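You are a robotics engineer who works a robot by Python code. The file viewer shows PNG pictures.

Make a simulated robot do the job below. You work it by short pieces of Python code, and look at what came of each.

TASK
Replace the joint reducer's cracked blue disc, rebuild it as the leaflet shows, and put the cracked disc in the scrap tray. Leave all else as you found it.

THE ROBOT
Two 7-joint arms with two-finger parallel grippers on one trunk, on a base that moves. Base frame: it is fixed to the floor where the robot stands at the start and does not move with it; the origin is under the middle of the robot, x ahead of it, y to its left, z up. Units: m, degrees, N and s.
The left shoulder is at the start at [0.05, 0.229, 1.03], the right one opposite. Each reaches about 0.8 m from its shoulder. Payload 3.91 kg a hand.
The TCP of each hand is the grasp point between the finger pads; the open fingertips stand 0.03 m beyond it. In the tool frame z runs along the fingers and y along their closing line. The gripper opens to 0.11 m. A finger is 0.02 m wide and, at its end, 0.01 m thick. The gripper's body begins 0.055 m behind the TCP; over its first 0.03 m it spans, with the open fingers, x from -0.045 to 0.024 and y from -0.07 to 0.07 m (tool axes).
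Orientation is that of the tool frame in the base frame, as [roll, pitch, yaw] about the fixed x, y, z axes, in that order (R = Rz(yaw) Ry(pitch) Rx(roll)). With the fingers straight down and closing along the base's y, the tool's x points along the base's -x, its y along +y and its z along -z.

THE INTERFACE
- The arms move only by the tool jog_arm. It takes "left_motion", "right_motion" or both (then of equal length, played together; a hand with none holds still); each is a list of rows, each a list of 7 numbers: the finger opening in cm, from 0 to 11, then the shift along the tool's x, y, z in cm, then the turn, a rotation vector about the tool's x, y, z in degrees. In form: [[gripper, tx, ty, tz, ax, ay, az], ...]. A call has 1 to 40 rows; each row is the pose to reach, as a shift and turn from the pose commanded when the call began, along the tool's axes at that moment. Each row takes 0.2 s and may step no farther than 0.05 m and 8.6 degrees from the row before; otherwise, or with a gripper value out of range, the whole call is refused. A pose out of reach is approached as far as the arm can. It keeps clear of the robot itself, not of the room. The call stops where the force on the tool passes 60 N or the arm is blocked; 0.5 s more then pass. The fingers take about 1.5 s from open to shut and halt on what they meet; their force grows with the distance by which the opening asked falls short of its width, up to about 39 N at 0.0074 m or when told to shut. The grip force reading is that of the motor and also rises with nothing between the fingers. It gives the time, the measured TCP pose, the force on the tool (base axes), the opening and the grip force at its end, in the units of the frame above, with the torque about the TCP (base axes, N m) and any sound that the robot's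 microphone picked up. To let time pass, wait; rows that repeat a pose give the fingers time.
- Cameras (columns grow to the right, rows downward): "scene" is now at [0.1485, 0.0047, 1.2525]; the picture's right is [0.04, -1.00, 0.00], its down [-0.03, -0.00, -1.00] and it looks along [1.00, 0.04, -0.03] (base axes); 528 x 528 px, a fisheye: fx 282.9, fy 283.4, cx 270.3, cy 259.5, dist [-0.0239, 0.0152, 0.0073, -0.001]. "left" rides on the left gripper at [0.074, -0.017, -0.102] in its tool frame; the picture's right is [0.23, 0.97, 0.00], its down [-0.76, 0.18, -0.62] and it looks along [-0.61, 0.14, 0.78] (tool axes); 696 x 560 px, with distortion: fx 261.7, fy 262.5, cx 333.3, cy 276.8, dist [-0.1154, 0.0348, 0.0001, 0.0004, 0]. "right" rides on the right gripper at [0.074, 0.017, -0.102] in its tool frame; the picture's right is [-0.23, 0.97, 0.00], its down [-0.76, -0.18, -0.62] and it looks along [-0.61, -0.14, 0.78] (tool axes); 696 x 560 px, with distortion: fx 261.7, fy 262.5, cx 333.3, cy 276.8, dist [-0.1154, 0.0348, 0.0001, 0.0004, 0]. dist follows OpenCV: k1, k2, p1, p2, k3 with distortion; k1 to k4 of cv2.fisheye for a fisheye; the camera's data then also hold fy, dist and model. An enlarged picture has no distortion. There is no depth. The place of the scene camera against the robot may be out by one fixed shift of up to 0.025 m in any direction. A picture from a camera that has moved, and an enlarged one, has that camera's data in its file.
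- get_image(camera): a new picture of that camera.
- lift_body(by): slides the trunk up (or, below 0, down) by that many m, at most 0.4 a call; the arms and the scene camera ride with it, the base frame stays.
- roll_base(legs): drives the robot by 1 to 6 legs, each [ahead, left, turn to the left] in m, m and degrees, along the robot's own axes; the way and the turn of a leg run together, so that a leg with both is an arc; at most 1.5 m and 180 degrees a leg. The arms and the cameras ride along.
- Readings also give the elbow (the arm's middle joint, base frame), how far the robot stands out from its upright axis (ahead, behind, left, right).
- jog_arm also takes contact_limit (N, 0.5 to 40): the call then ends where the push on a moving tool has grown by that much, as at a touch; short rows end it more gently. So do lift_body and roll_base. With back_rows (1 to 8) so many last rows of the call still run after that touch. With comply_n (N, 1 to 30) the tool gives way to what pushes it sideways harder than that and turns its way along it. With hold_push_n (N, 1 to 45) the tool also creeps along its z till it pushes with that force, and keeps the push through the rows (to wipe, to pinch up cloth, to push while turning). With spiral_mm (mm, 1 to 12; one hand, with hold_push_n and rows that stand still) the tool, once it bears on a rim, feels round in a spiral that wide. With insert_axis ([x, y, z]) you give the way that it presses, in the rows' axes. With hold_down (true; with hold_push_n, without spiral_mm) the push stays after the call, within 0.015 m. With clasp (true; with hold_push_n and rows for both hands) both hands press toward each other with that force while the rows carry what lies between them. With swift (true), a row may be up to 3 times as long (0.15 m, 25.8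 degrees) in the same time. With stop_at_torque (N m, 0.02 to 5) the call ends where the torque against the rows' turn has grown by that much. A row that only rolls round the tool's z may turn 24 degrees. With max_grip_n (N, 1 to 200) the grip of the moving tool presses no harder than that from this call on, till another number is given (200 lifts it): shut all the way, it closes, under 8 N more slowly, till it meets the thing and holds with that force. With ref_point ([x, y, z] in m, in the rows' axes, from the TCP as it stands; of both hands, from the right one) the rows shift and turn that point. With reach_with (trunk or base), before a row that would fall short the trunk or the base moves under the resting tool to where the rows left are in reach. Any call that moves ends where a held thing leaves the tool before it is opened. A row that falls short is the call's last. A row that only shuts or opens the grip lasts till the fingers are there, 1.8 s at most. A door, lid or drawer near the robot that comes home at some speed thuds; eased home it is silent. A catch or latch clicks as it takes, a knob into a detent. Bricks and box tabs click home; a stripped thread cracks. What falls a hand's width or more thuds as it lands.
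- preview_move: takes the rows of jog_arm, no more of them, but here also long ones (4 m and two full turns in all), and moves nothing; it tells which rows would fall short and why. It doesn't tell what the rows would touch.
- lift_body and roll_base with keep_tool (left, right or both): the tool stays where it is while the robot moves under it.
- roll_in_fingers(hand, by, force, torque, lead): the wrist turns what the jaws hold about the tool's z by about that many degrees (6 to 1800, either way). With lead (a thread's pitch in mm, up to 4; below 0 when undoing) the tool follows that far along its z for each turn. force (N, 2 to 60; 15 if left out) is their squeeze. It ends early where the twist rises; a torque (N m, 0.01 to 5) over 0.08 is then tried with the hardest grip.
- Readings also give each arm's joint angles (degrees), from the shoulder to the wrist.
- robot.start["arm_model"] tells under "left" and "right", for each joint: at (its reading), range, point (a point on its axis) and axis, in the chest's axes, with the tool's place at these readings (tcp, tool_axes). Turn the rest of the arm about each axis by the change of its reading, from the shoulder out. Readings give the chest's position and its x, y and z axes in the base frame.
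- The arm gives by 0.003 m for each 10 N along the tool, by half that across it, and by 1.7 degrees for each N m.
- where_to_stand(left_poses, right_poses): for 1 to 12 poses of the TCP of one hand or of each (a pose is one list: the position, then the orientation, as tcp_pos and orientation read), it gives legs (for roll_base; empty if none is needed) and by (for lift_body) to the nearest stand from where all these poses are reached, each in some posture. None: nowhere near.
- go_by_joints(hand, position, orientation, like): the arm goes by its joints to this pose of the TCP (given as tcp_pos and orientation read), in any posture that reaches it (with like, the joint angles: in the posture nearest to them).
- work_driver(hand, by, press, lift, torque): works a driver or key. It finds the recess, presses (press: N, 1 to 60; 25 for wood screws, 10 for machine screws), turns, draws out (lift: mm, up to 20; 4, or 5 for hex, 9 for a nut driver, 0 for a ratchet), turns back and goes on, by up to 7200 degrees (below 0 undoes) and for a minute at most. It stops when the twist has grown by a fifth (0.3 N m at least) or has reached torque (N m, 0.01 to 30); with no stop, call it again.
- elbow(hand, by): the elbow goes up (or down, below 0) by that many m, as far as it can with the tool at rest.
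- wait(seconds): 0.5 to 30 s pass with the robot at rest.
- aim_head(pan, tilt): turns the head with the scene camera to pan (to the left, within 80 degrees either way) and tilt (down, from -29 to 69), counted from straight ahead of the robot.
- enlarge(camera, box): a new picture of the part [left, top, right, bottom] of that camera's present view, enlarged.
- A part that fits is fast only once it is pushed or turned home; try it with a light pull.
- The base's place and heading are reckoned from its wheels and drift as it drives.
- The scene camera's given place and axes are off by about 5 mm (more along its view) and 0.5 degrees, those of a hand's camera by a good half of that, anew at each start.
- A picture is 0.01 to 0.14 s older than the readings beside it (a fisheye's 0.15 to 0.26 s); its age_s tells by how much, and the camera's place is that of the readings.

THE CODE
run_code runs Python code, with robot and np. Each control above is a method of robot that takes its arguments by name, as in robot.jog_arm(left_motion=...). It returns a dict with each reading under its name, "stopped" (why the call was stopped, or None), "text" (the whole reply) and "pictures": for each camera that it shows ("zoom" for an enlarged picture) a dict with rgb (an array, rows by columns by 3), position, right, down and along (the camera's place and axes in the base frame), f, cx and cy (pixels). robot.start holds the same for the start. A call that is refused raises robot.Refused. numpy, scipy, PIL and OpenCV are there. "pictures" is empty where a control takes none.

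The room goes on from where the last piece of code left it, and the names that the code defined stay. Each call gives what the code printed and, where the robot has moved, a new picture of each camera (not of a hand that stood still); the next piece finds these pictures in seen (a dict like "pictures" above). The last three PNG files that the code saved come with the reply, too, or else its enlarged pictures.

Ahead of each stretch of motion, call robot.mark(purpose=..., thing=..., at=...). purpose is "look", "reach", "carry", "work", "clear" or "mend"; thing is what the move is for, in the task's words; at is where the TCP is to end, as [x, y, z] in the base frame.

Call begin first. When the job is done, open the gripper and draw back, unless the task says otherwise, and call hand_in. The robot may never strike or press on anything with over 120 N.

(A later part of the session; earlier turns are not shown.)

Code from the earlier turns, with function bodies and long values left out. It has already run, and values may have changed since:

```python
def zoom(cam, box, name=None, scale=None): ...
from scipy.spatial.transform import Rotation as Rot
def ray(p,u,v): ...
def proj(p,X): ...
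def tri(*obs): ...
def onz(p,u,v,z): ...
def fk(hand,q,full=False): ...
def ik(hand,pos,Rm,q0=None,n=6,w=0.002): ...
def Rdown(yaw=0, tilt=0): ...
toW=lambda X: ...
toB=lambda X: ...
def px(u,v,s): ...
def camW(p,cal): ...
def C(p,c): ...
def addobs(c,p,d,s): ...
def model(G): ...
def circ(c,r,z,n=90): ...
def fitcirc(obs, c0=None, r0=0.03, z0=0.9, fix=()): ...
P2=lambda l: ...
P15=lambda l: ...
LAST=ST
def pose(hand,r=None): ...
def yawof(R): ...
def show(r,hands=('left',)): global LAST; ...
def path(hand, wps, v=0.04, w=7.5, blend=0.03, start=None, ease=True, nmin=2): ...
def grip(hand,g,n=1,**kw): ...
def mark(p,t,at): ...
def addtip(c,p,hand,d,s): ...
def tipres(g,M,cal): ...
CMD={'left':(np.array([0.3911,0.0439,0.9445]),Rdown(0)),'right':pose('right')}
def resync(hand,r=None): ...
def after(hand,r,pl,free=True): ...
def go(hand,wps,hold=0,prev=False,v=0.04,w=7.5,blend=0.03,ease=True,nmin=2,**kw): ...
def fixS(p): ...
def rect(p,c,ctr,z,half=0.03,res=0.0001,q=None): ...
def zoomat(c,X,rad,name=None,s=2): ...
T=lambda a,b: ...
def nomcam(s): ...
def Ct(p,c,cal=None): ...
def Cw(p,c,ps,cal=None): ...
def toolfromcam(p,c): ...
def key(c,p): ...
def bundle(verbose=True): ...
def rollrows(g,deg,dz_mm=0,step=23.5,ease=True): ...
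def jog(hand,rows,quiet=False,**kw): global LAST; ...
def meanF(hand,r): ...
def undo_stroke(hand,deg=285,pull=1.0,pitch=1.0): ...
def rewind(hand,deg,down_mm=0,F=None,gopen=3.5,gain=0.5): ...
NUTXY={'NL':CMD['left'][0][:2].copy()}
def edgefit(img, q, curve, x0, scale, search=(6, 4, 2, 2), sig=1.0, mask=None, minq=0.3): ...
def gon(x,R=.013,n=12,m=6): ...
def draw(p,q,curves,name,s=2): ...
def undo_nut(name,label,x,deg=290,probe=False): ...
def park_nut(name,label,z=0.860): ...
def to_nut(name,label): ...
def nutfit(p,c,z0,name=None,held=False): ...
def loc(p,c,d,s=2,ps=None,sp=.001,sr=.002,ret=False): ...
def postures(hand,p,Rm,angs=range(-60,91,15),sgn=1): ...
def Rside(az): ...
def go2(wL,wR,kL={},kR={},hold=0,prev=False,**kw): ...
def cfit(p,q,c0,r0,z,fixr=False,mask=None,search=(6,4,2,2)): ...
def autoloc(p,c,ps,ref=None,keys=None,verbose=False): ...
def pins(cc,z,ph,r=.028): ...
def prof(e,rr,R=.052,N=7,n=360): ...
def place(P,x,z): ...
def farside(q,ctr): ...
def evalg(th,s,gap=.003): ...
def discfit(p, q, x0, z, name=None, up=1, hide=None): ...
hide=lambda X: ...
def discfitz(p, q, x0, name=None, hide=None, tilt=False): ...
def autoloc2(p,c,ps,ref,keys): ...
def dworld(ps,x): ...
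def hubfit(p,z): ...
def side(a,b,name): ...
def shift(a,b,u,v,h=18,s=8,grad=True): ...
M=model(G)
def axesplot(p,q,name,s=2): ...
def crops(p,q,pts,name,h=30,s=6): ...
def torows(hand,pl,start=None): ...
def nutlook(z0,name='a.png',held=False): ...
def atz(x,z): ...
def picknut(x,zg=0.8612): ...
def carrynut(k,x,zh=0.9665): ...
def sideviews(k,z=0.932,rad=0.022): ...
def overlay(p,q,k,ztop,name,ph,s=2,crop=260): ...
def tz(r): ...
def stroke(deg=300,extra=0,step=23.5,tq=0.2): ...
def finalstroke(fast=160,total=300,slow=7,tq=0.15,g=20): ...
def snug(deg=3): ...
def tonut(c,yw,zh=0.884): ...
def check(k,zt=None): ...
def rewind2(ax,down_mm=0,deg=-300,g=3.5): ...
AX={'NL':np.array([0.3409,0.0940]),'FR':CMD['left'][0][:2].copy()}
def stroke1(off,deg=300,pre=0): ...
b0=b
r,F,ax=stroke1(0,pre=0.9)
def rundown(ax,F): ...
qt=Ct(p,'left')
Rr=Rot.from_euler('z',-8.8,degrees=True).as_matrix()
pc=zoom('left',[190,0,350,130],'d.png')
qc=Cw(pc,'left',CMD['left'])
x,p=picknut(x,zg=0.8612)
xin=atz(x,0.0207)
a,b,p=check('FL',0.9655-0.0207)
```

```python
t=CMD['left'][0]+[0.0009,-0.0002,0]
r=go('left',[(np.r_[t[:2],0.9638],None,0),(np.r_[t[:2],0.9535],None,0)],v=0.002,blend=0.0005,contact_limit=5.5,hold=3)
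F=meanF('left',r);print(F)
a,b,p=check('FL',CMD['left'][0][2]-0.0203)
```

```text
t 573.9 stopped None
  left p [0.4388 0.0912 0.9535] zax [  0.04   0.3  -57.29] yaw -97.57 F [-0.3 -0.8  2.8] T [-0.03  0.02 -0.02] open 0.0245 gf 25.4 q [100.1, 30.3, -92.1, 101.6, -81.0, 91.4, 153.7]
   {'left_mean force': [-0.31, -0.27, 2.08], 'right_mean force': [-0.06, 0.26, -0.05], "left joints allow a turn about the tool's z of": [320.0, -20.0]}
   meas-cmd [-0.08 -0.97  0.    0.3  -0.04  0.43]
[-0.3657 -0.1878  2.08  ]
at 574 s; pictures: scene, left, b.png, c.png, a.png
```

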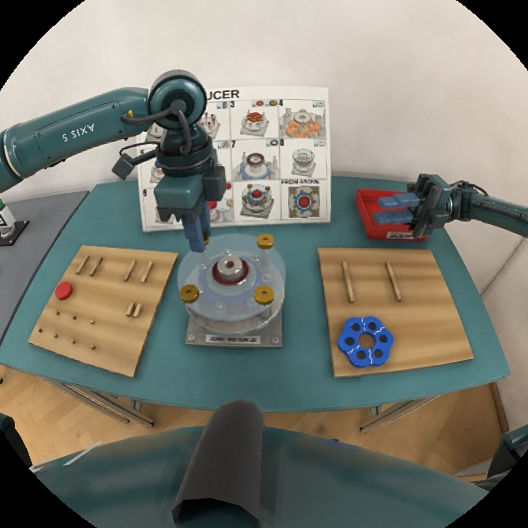

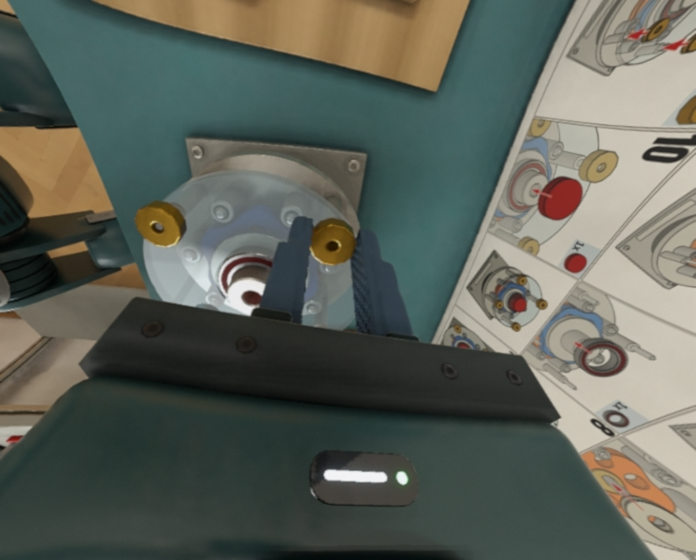

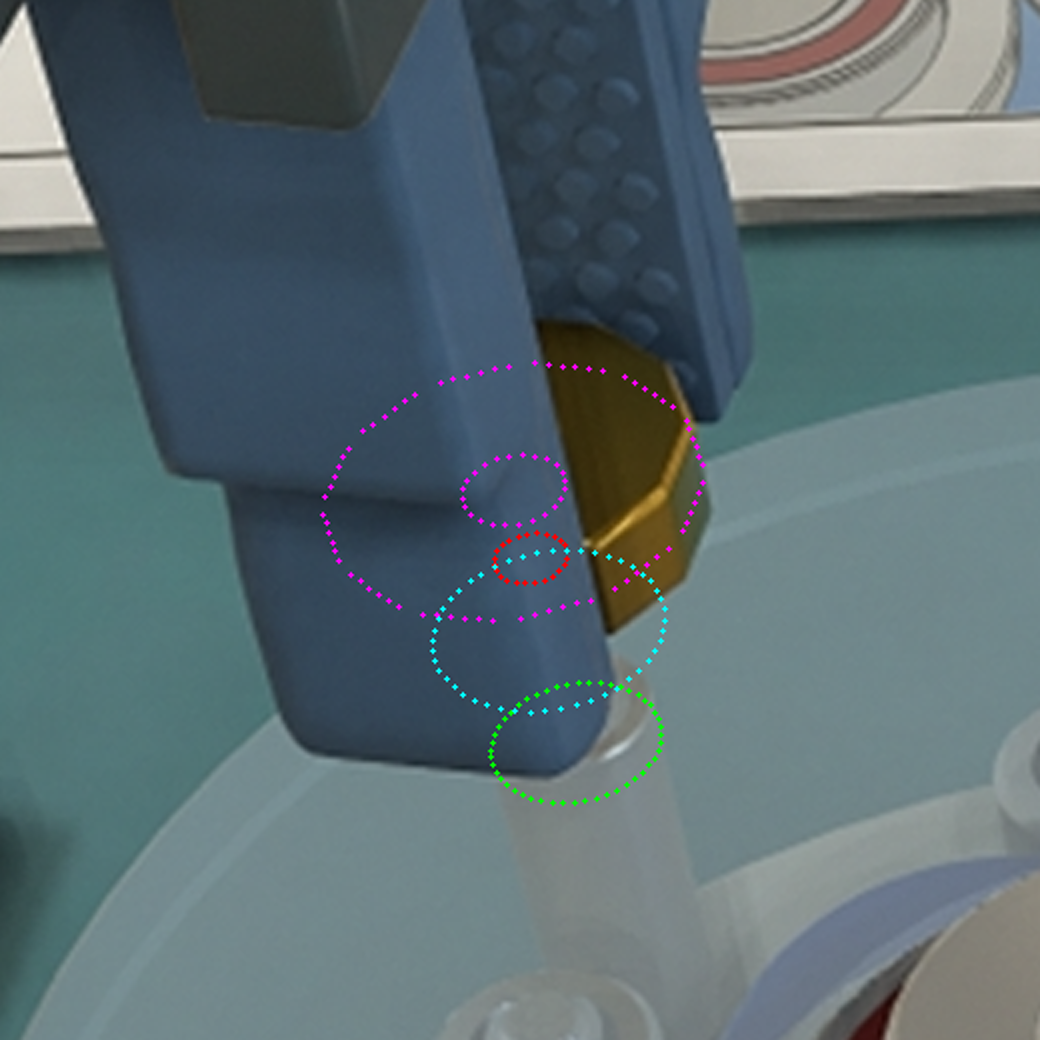

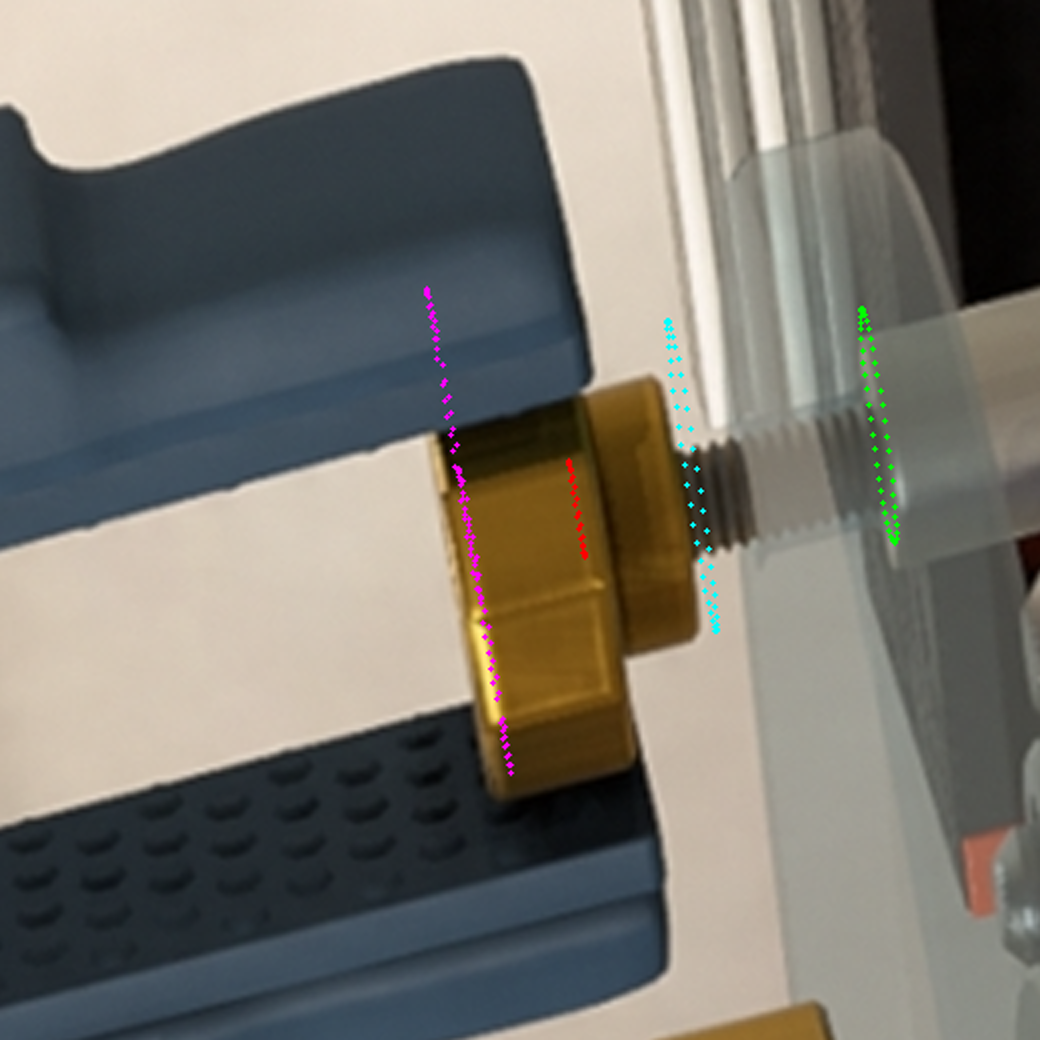

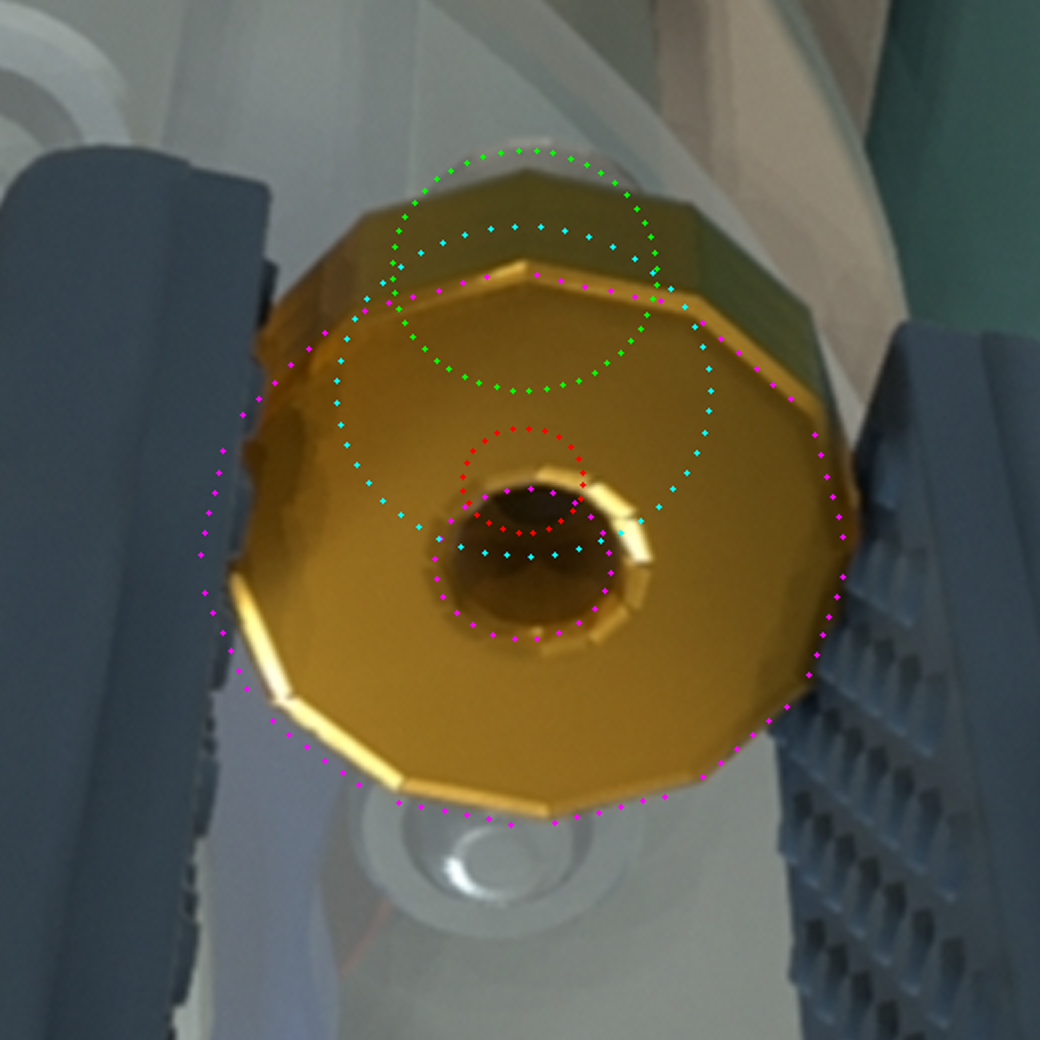

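```python
mark('work','thumb nut',np.r_[CMD['left'][0][:2],0.949])
b0=b
r,F,ax=stroke1(0.0008)
if r['stopped'] is None and F[2]<4.2:
    r=rundown(ax,F)
a,b=sideviews('FL');side(b0,b,'c.png');x,p=nutlook(0.0207,held=True)
```

```text
t 577.2 [0.4397 0.0924 0.9527] yaw -38.0 F [-1.96 -0.42  2.61] Tz 0.0 None
t 585.5 z 0.952 yaw -38.0 F [ 0.55 -0.11  1.  ] Tz 0.01 open 0.0245 None []
t 593.4 z 0.9511 yaw -38.0 F [-0.65  0.12 -0.06] Tz -0.01 open 0.0245 None []
t 601.2 z 0.9503 yaw -38.0 F [-2.58 -0.26  0.22] Tz -0.01 open 0.0245 None []
t 610.6 turned 269.0 F [ 0.4  -0.19  0.21] T [0.13, 0.0, 0.13] open 0.0245 30.5 None []
snug 8 yaw -13.9 cmd -15.0 T [0.04, 0.04, 0.28] F [-0.3  0.1  0. ] open 0.0249 None []
nut in tool mm [-0.99  0.3  22.08] phase 6.4 0.25 47
at 612 s; pictures: scene, left, c.png, a.png
```

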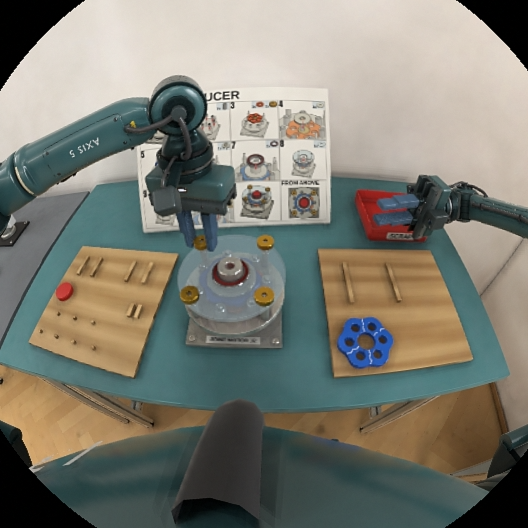

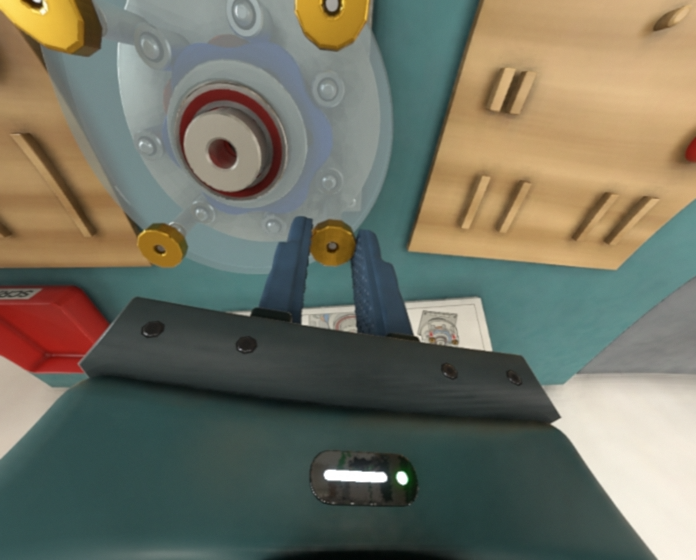

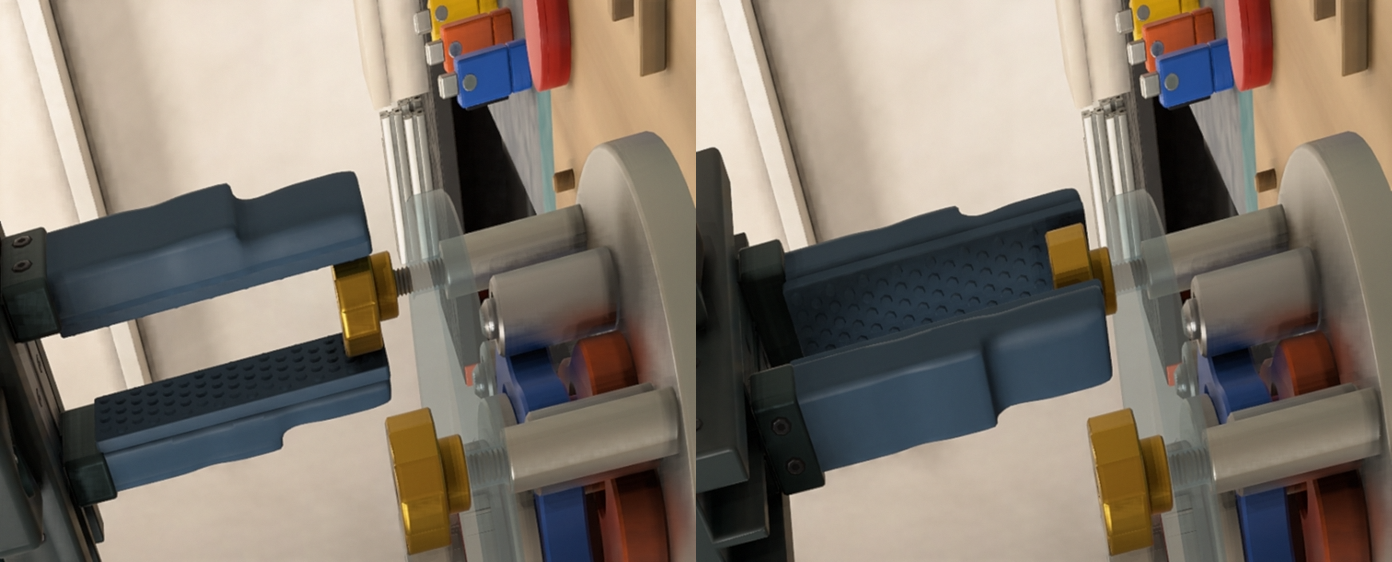

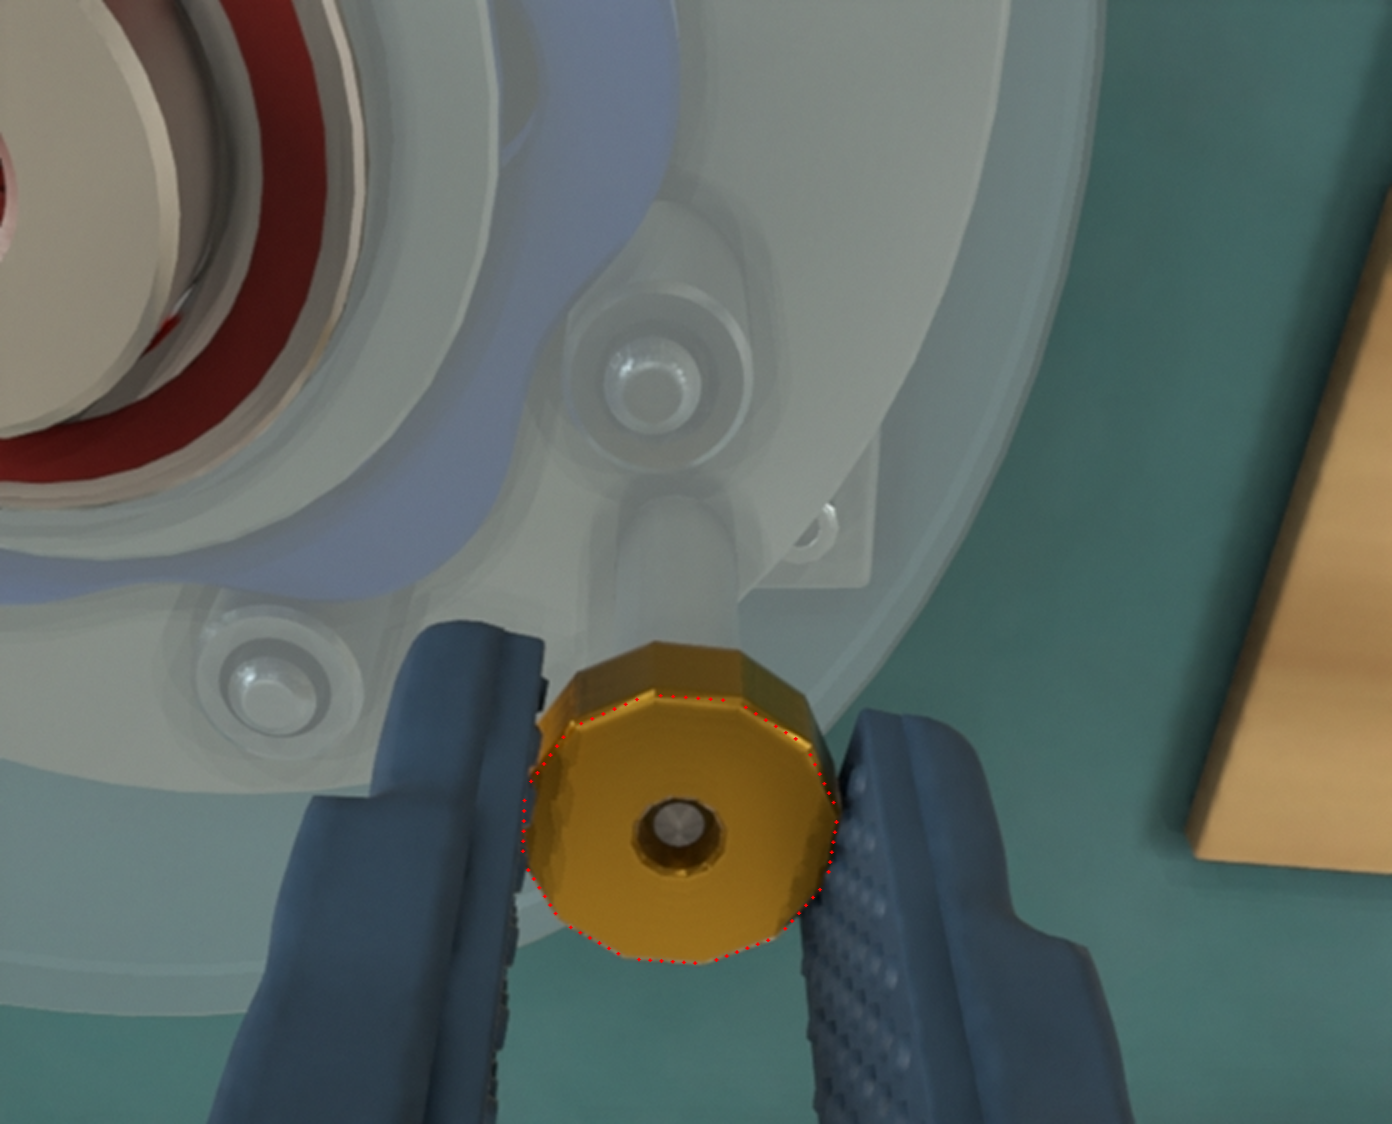

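```python
p0=CMD['left'][0];CP=np.array([0.4008,0.4062])
mark('clear','thumb nut',np.r_[p0[:2],0.98])
jog('left',[[3.6,0,0,0,0,0,0]],quiet=True)
mark('reach','red cap',np.r_[CP,0.861])
r=go('left',[(np.r_[p0[:2],0.98],Rdown(-14),3.6),(np.r_[0.415,0.30,0.975],Rdown(-4),5.2),(np.r_[CP,0.93],Rdown(0),5.2),(np.r_[CP,0.886],Rdown(0),5.2)],v=0.04,blend=0.02,hold=1)
p=zoom('left',[250,110,420,280],'a.png',2);q=Ct(p,'left')
for z in (0.043,0.045,0.047,0.049): print(z,cfit(p,q,(0,0),0.02,z,search=(14,8,4,2)))
ZRn=zoomat('right',np.array([0.389,0.044,0.915]),0.085,'c.png');ZSn=zoom('scene',[172,215,292,335],'b.png',2)
```

```text
t 614.9 stopped None
  left p [0.3977 0.4056 0.8884] zax [  0.2   0.1 -57.3] yaw 0.33 F [0.3 0.4 0.1] T [ 0.02  0.01 -0.02] open 0.0517 gf 0.0 q [81.5, 79.8, -82.9, 108.3, -91.9, 89.0, -151.2]
   {"left joints allow a turn about the tool's z of": [20.0, -320.0]}
   meas-cmd [-3.08 -0.62  2.4   0.1  -0.2   0.33]
0.043 (array([ 0.0022, -0.0012,  0.0194]), 0.28, 110)
0.045 (array([ 0.0012, -0.001 ,  0.0197]), 0.27, 110)
0.047 (array([ 0.0001, -0.0008,  0.0199]), 0.27, 110)
0.049 (array([-0.0009, -0.0006,  0.0202]), 0.28, 109)
at 615 s; pictures: scene, left, a.png, c.png, b.png
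```

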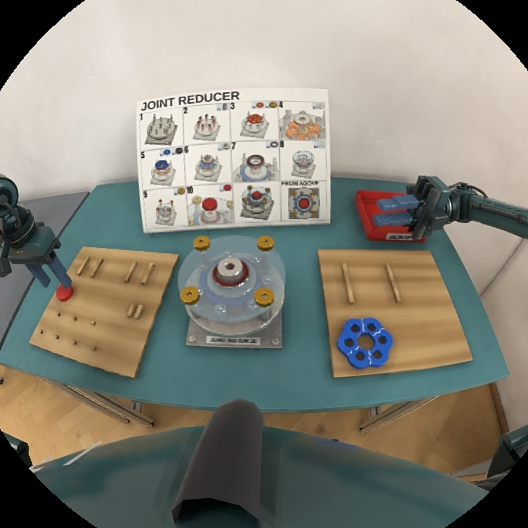

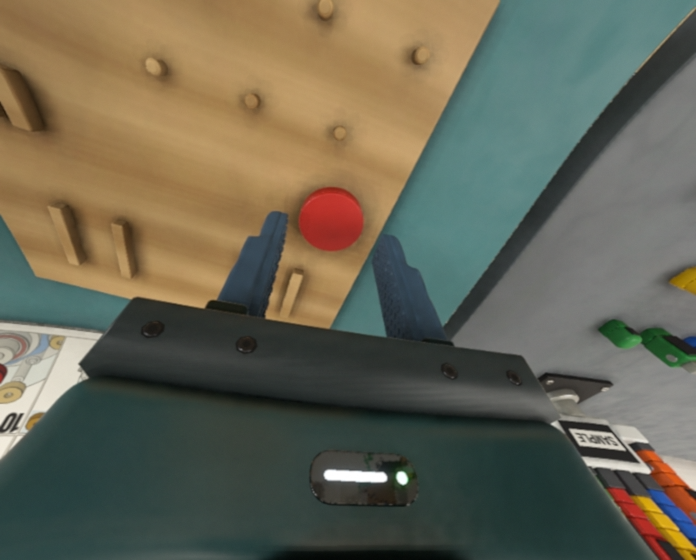

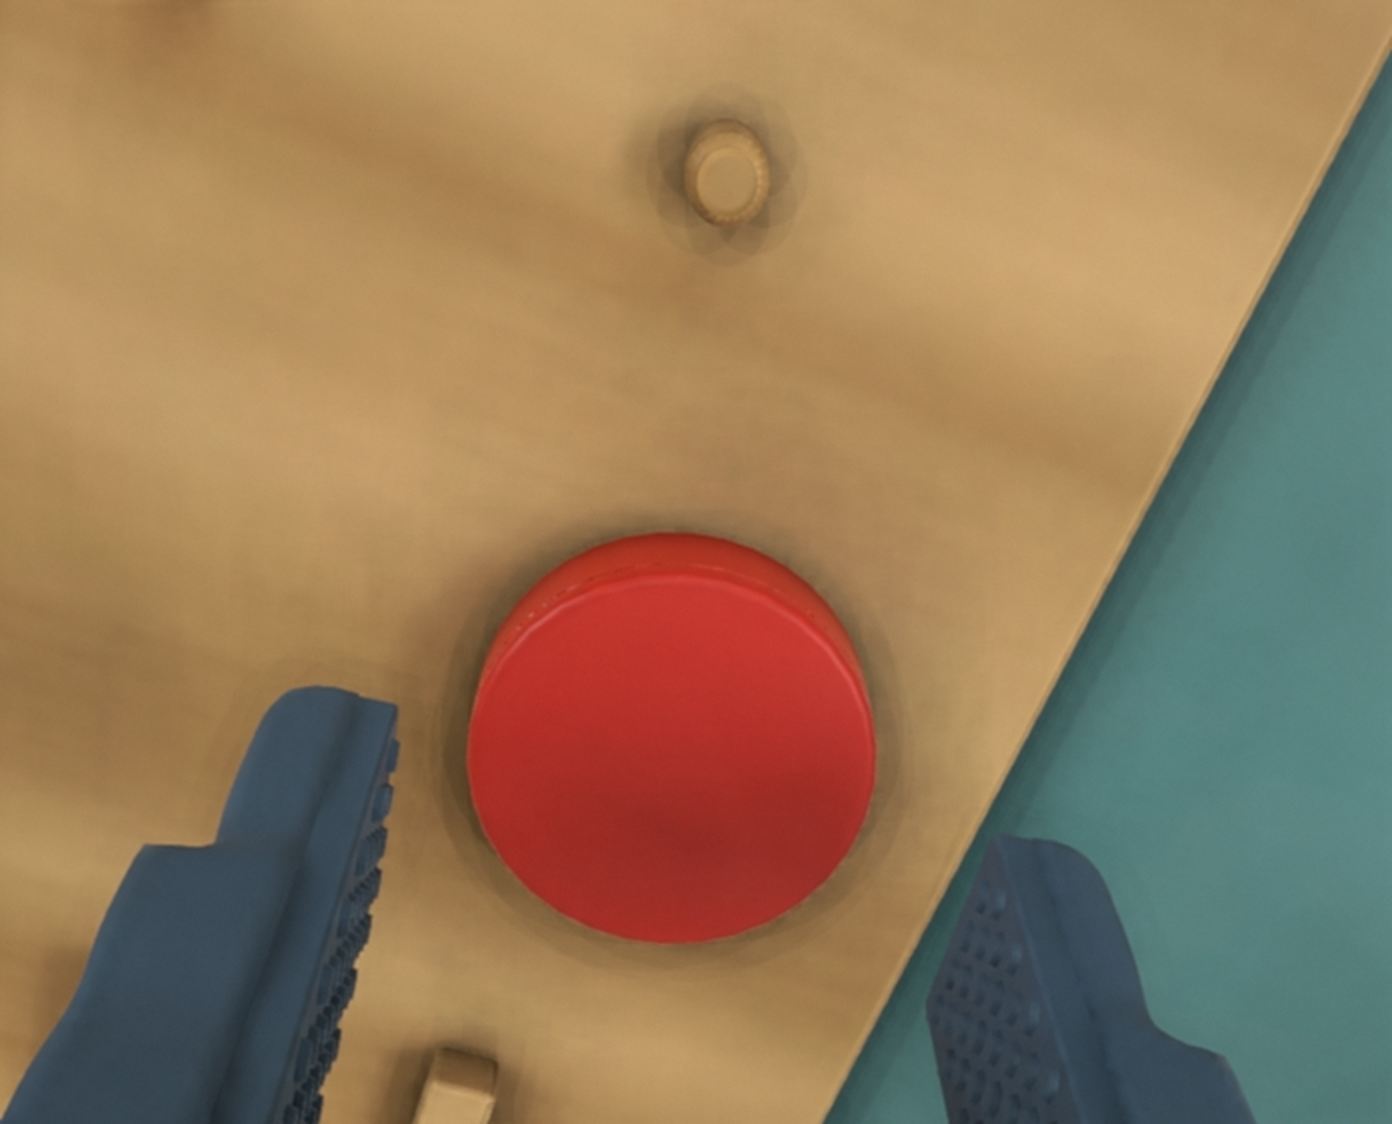

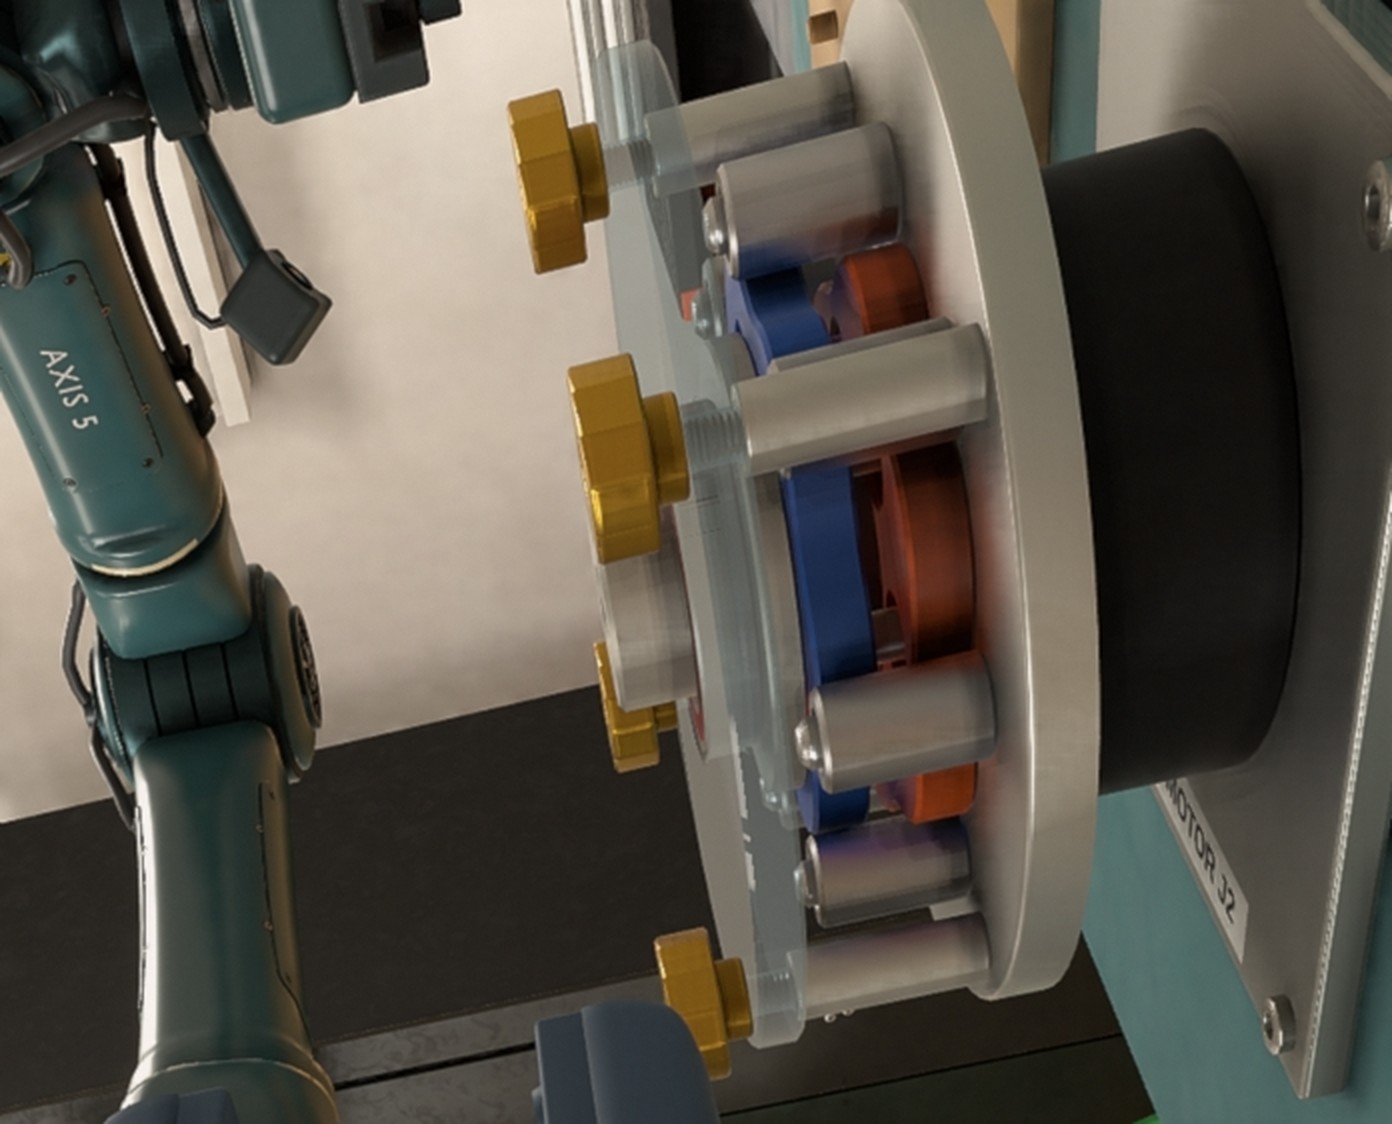

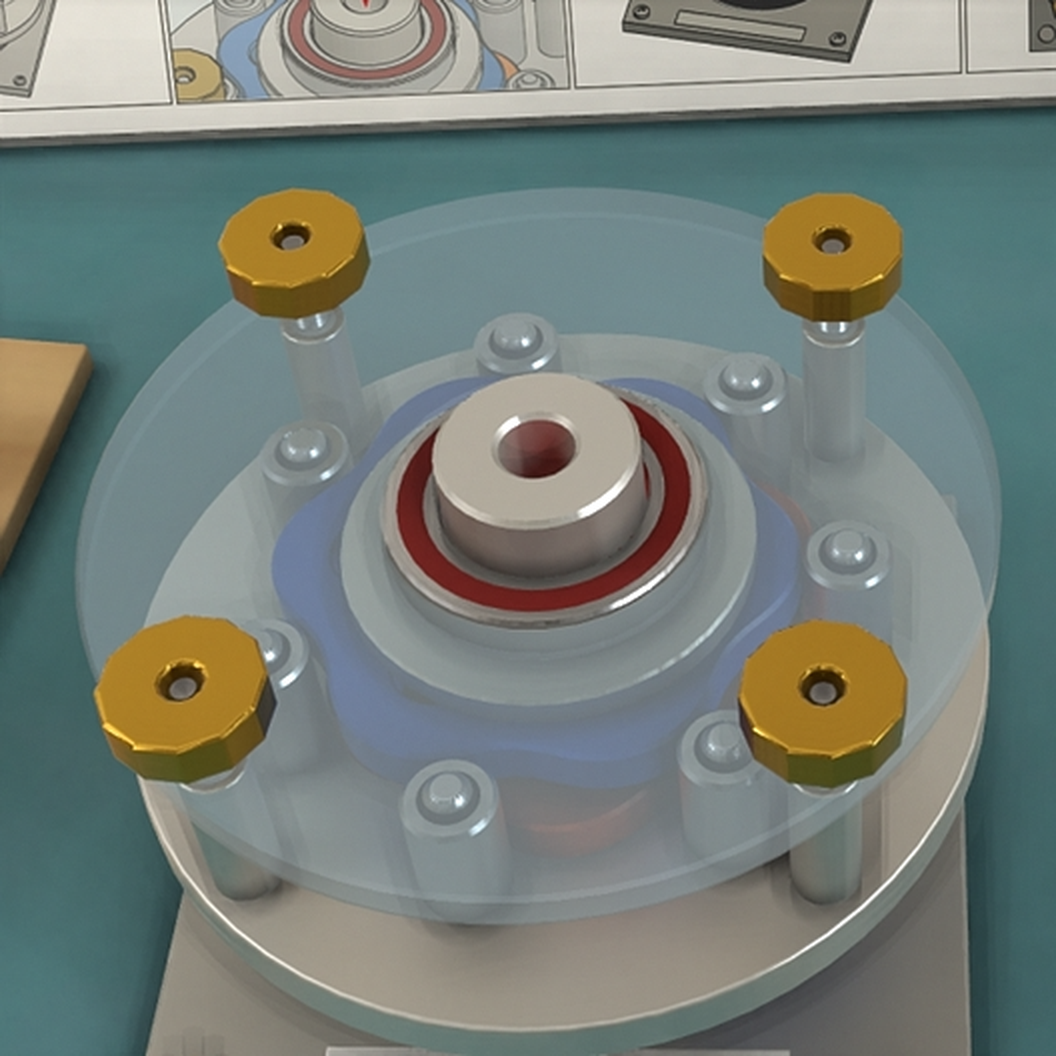

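```python
CP2=CP+[0.0007,-0.0006]
r=go('left',[(np.r_[CP2,0.874],None,5.2),(np.r_[CP2,0.8595],None,5.2)],v=0.009,blend=0.004)
r=jog('left',[[0,0,0,0,0,0,0]]*2,max_grip_n=36)
p=zoom('left',[250,130,420,300],'a.png',2);q=Ct(p,'left')
for z in (0.018,0.020,0.022,0.024): print(z,cfit(p,q,(0,0),0.02,z,search=(14,8,4,2),mask=lambda X:np.abs(X[:,1])<.0185))
```

```text
t 616.2 stopped None
  left p [0.3981 0.4061 0.8611] zax [  0.2   0.1 -57.3] yaw 0.33 F [-0.3  0.3  0.3] T [ 0.01 -0.01 -0.01] open 0.0517 gf 0.0 q [78.4, 79.3, -84.4, 107.6, -93.9, 85.0, -151.2]
   {"left joints allow a turn about the tool's z of": [20.0, -320.0]}
   meas-cmd [-3.44  0.52  1.6   0.1  -0.2   0.33]
t 617.2 stopped None
  left p [0.3982 0.4061 0.8611] zax [  0.2   0.1 -57.3] yaw 0.33 F [-0.3 -0.1  0.1] T [ 0.   -0.02  0.  ] open 0.0397 gf 39.0 q [78.4, 79.3, -84.4, 107.6, -93.9, 84.9, -151.2]
   {'left_mean force': [-0.23, 0.18, 0.24], 'right_mean force': [0.0, 0.07, -0.19], "left joints allow a turn about the tool's z of": [20.0, -320.0]}
   meas-cmd [-3.34  0.49  1.6   0.1  -0.2   0.33]
0.018 (array([ 0.0022, -0.0006,  0.0196]), 0.31, 93)
0.02 (array([ 0.0009, -0.0003,  0.0199]), 0.27, 87)
0.022 (array([-0.0003, -0.    ,  0.0203]), 0.26, 84)
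0.024 (array([-0.0015,  0.0002,  0.0206]), 0.29, 81)
at 617 s; pictures: scene, left, a.png
```

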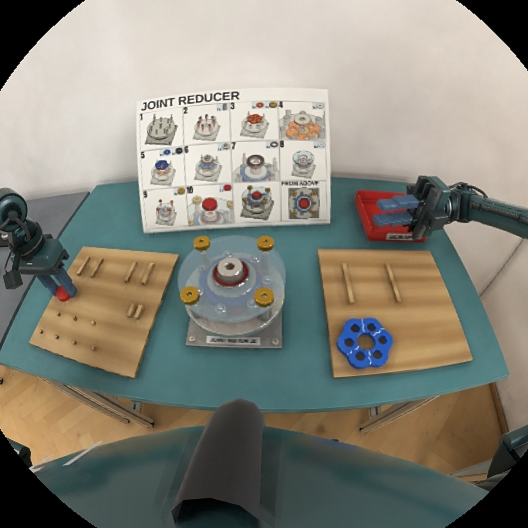

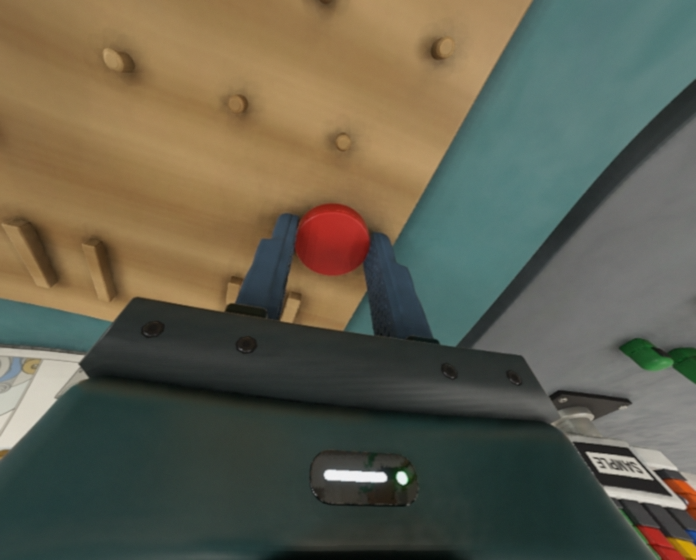

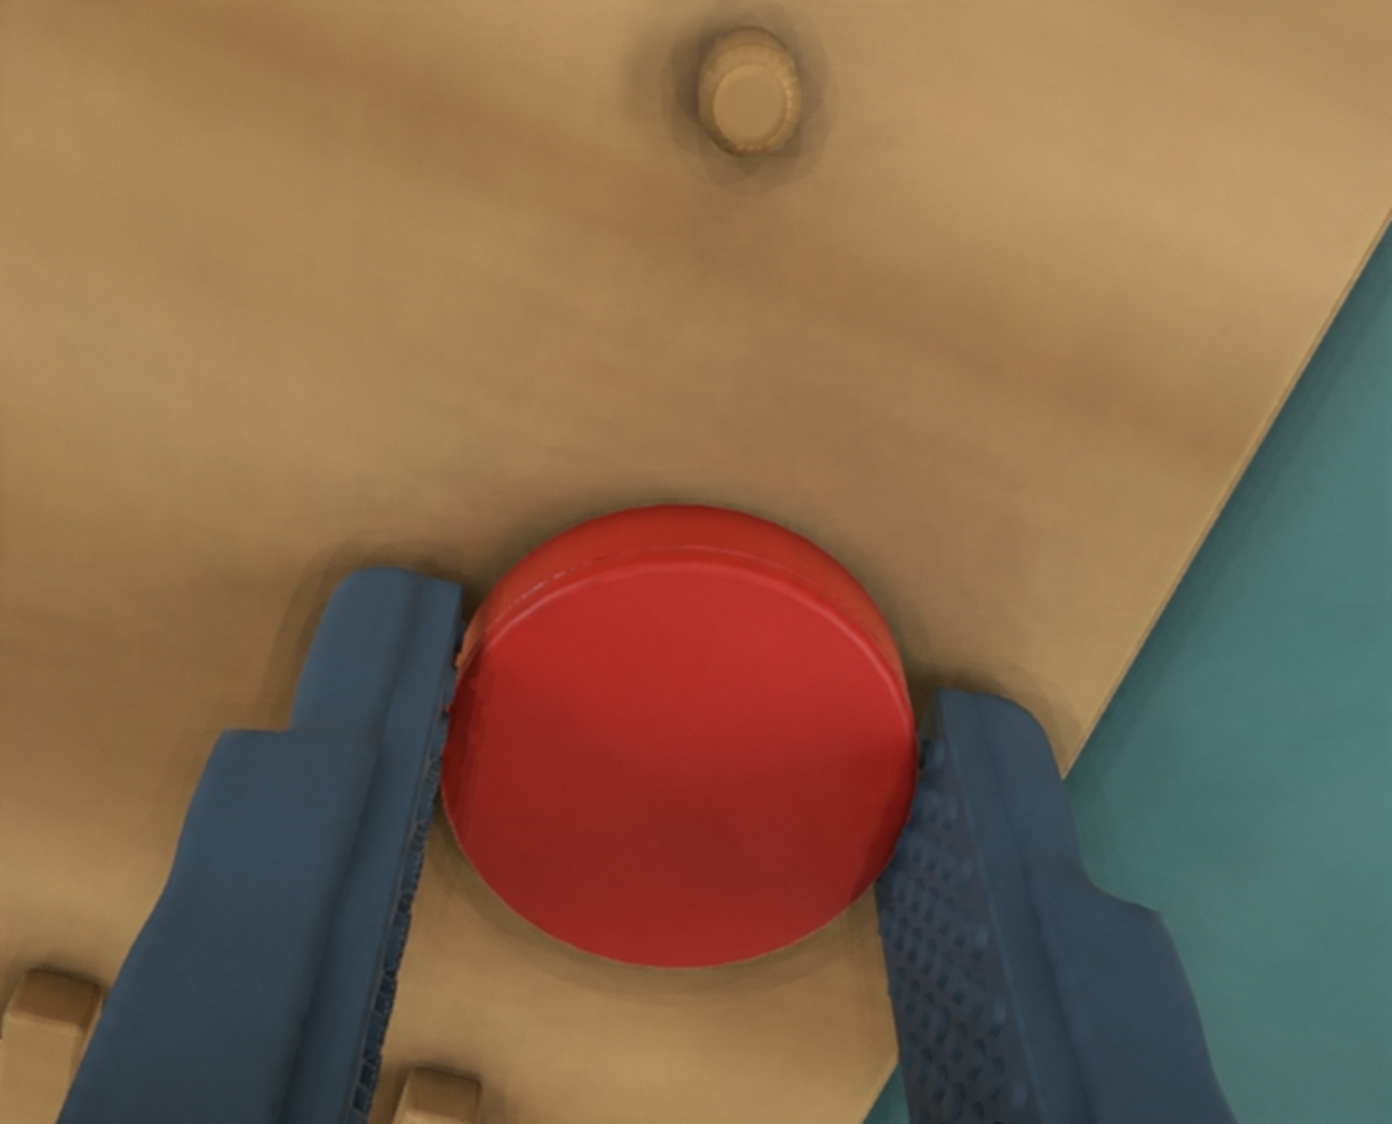

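```python
CH=np.array([0.3901,0.0448])
mark('carry','red cap',np.r_[CH,0.951])
r=go('left',[(np.r_[CP2,0.895],None,0),(np.r_[0.398,0.33,0.985],None,0),(np.r_[CH,0.985],None,0),(np.r_[CH,0.9635],None,0)],v=0.035,blend=0.02,hold=1)
X=np.array([0.3905,0.0444,0.932])
a=zoomat('scene',X,0.03,'b.png');b=zoomat('right',X,0.03,'c.png');p=zoom('left',[250,130,420,300],'a.png',2)
```

```text
t 620.6 stopped None
  left p [0.3907 0.0446 0.9633] zax [ -0.1  -0.  -57.3] yaw 0.53 F [-0.3 -1.5 -0.1] T [-0.02  0.01 -0.01] open 0.0397 gf 39.4 q [94.8, 24.0, -83.3, 107.2, -83.1, 97.1, -95.7]
   {"left joints allow a turn about the tool's z of": [70.0, -270.0]}
   meas-cmd [ 0.59 -0.16 -0.2  -0.    0.1   0.53]
at 621 s; pictures: scene, left, b.png, c.png, a.png
```

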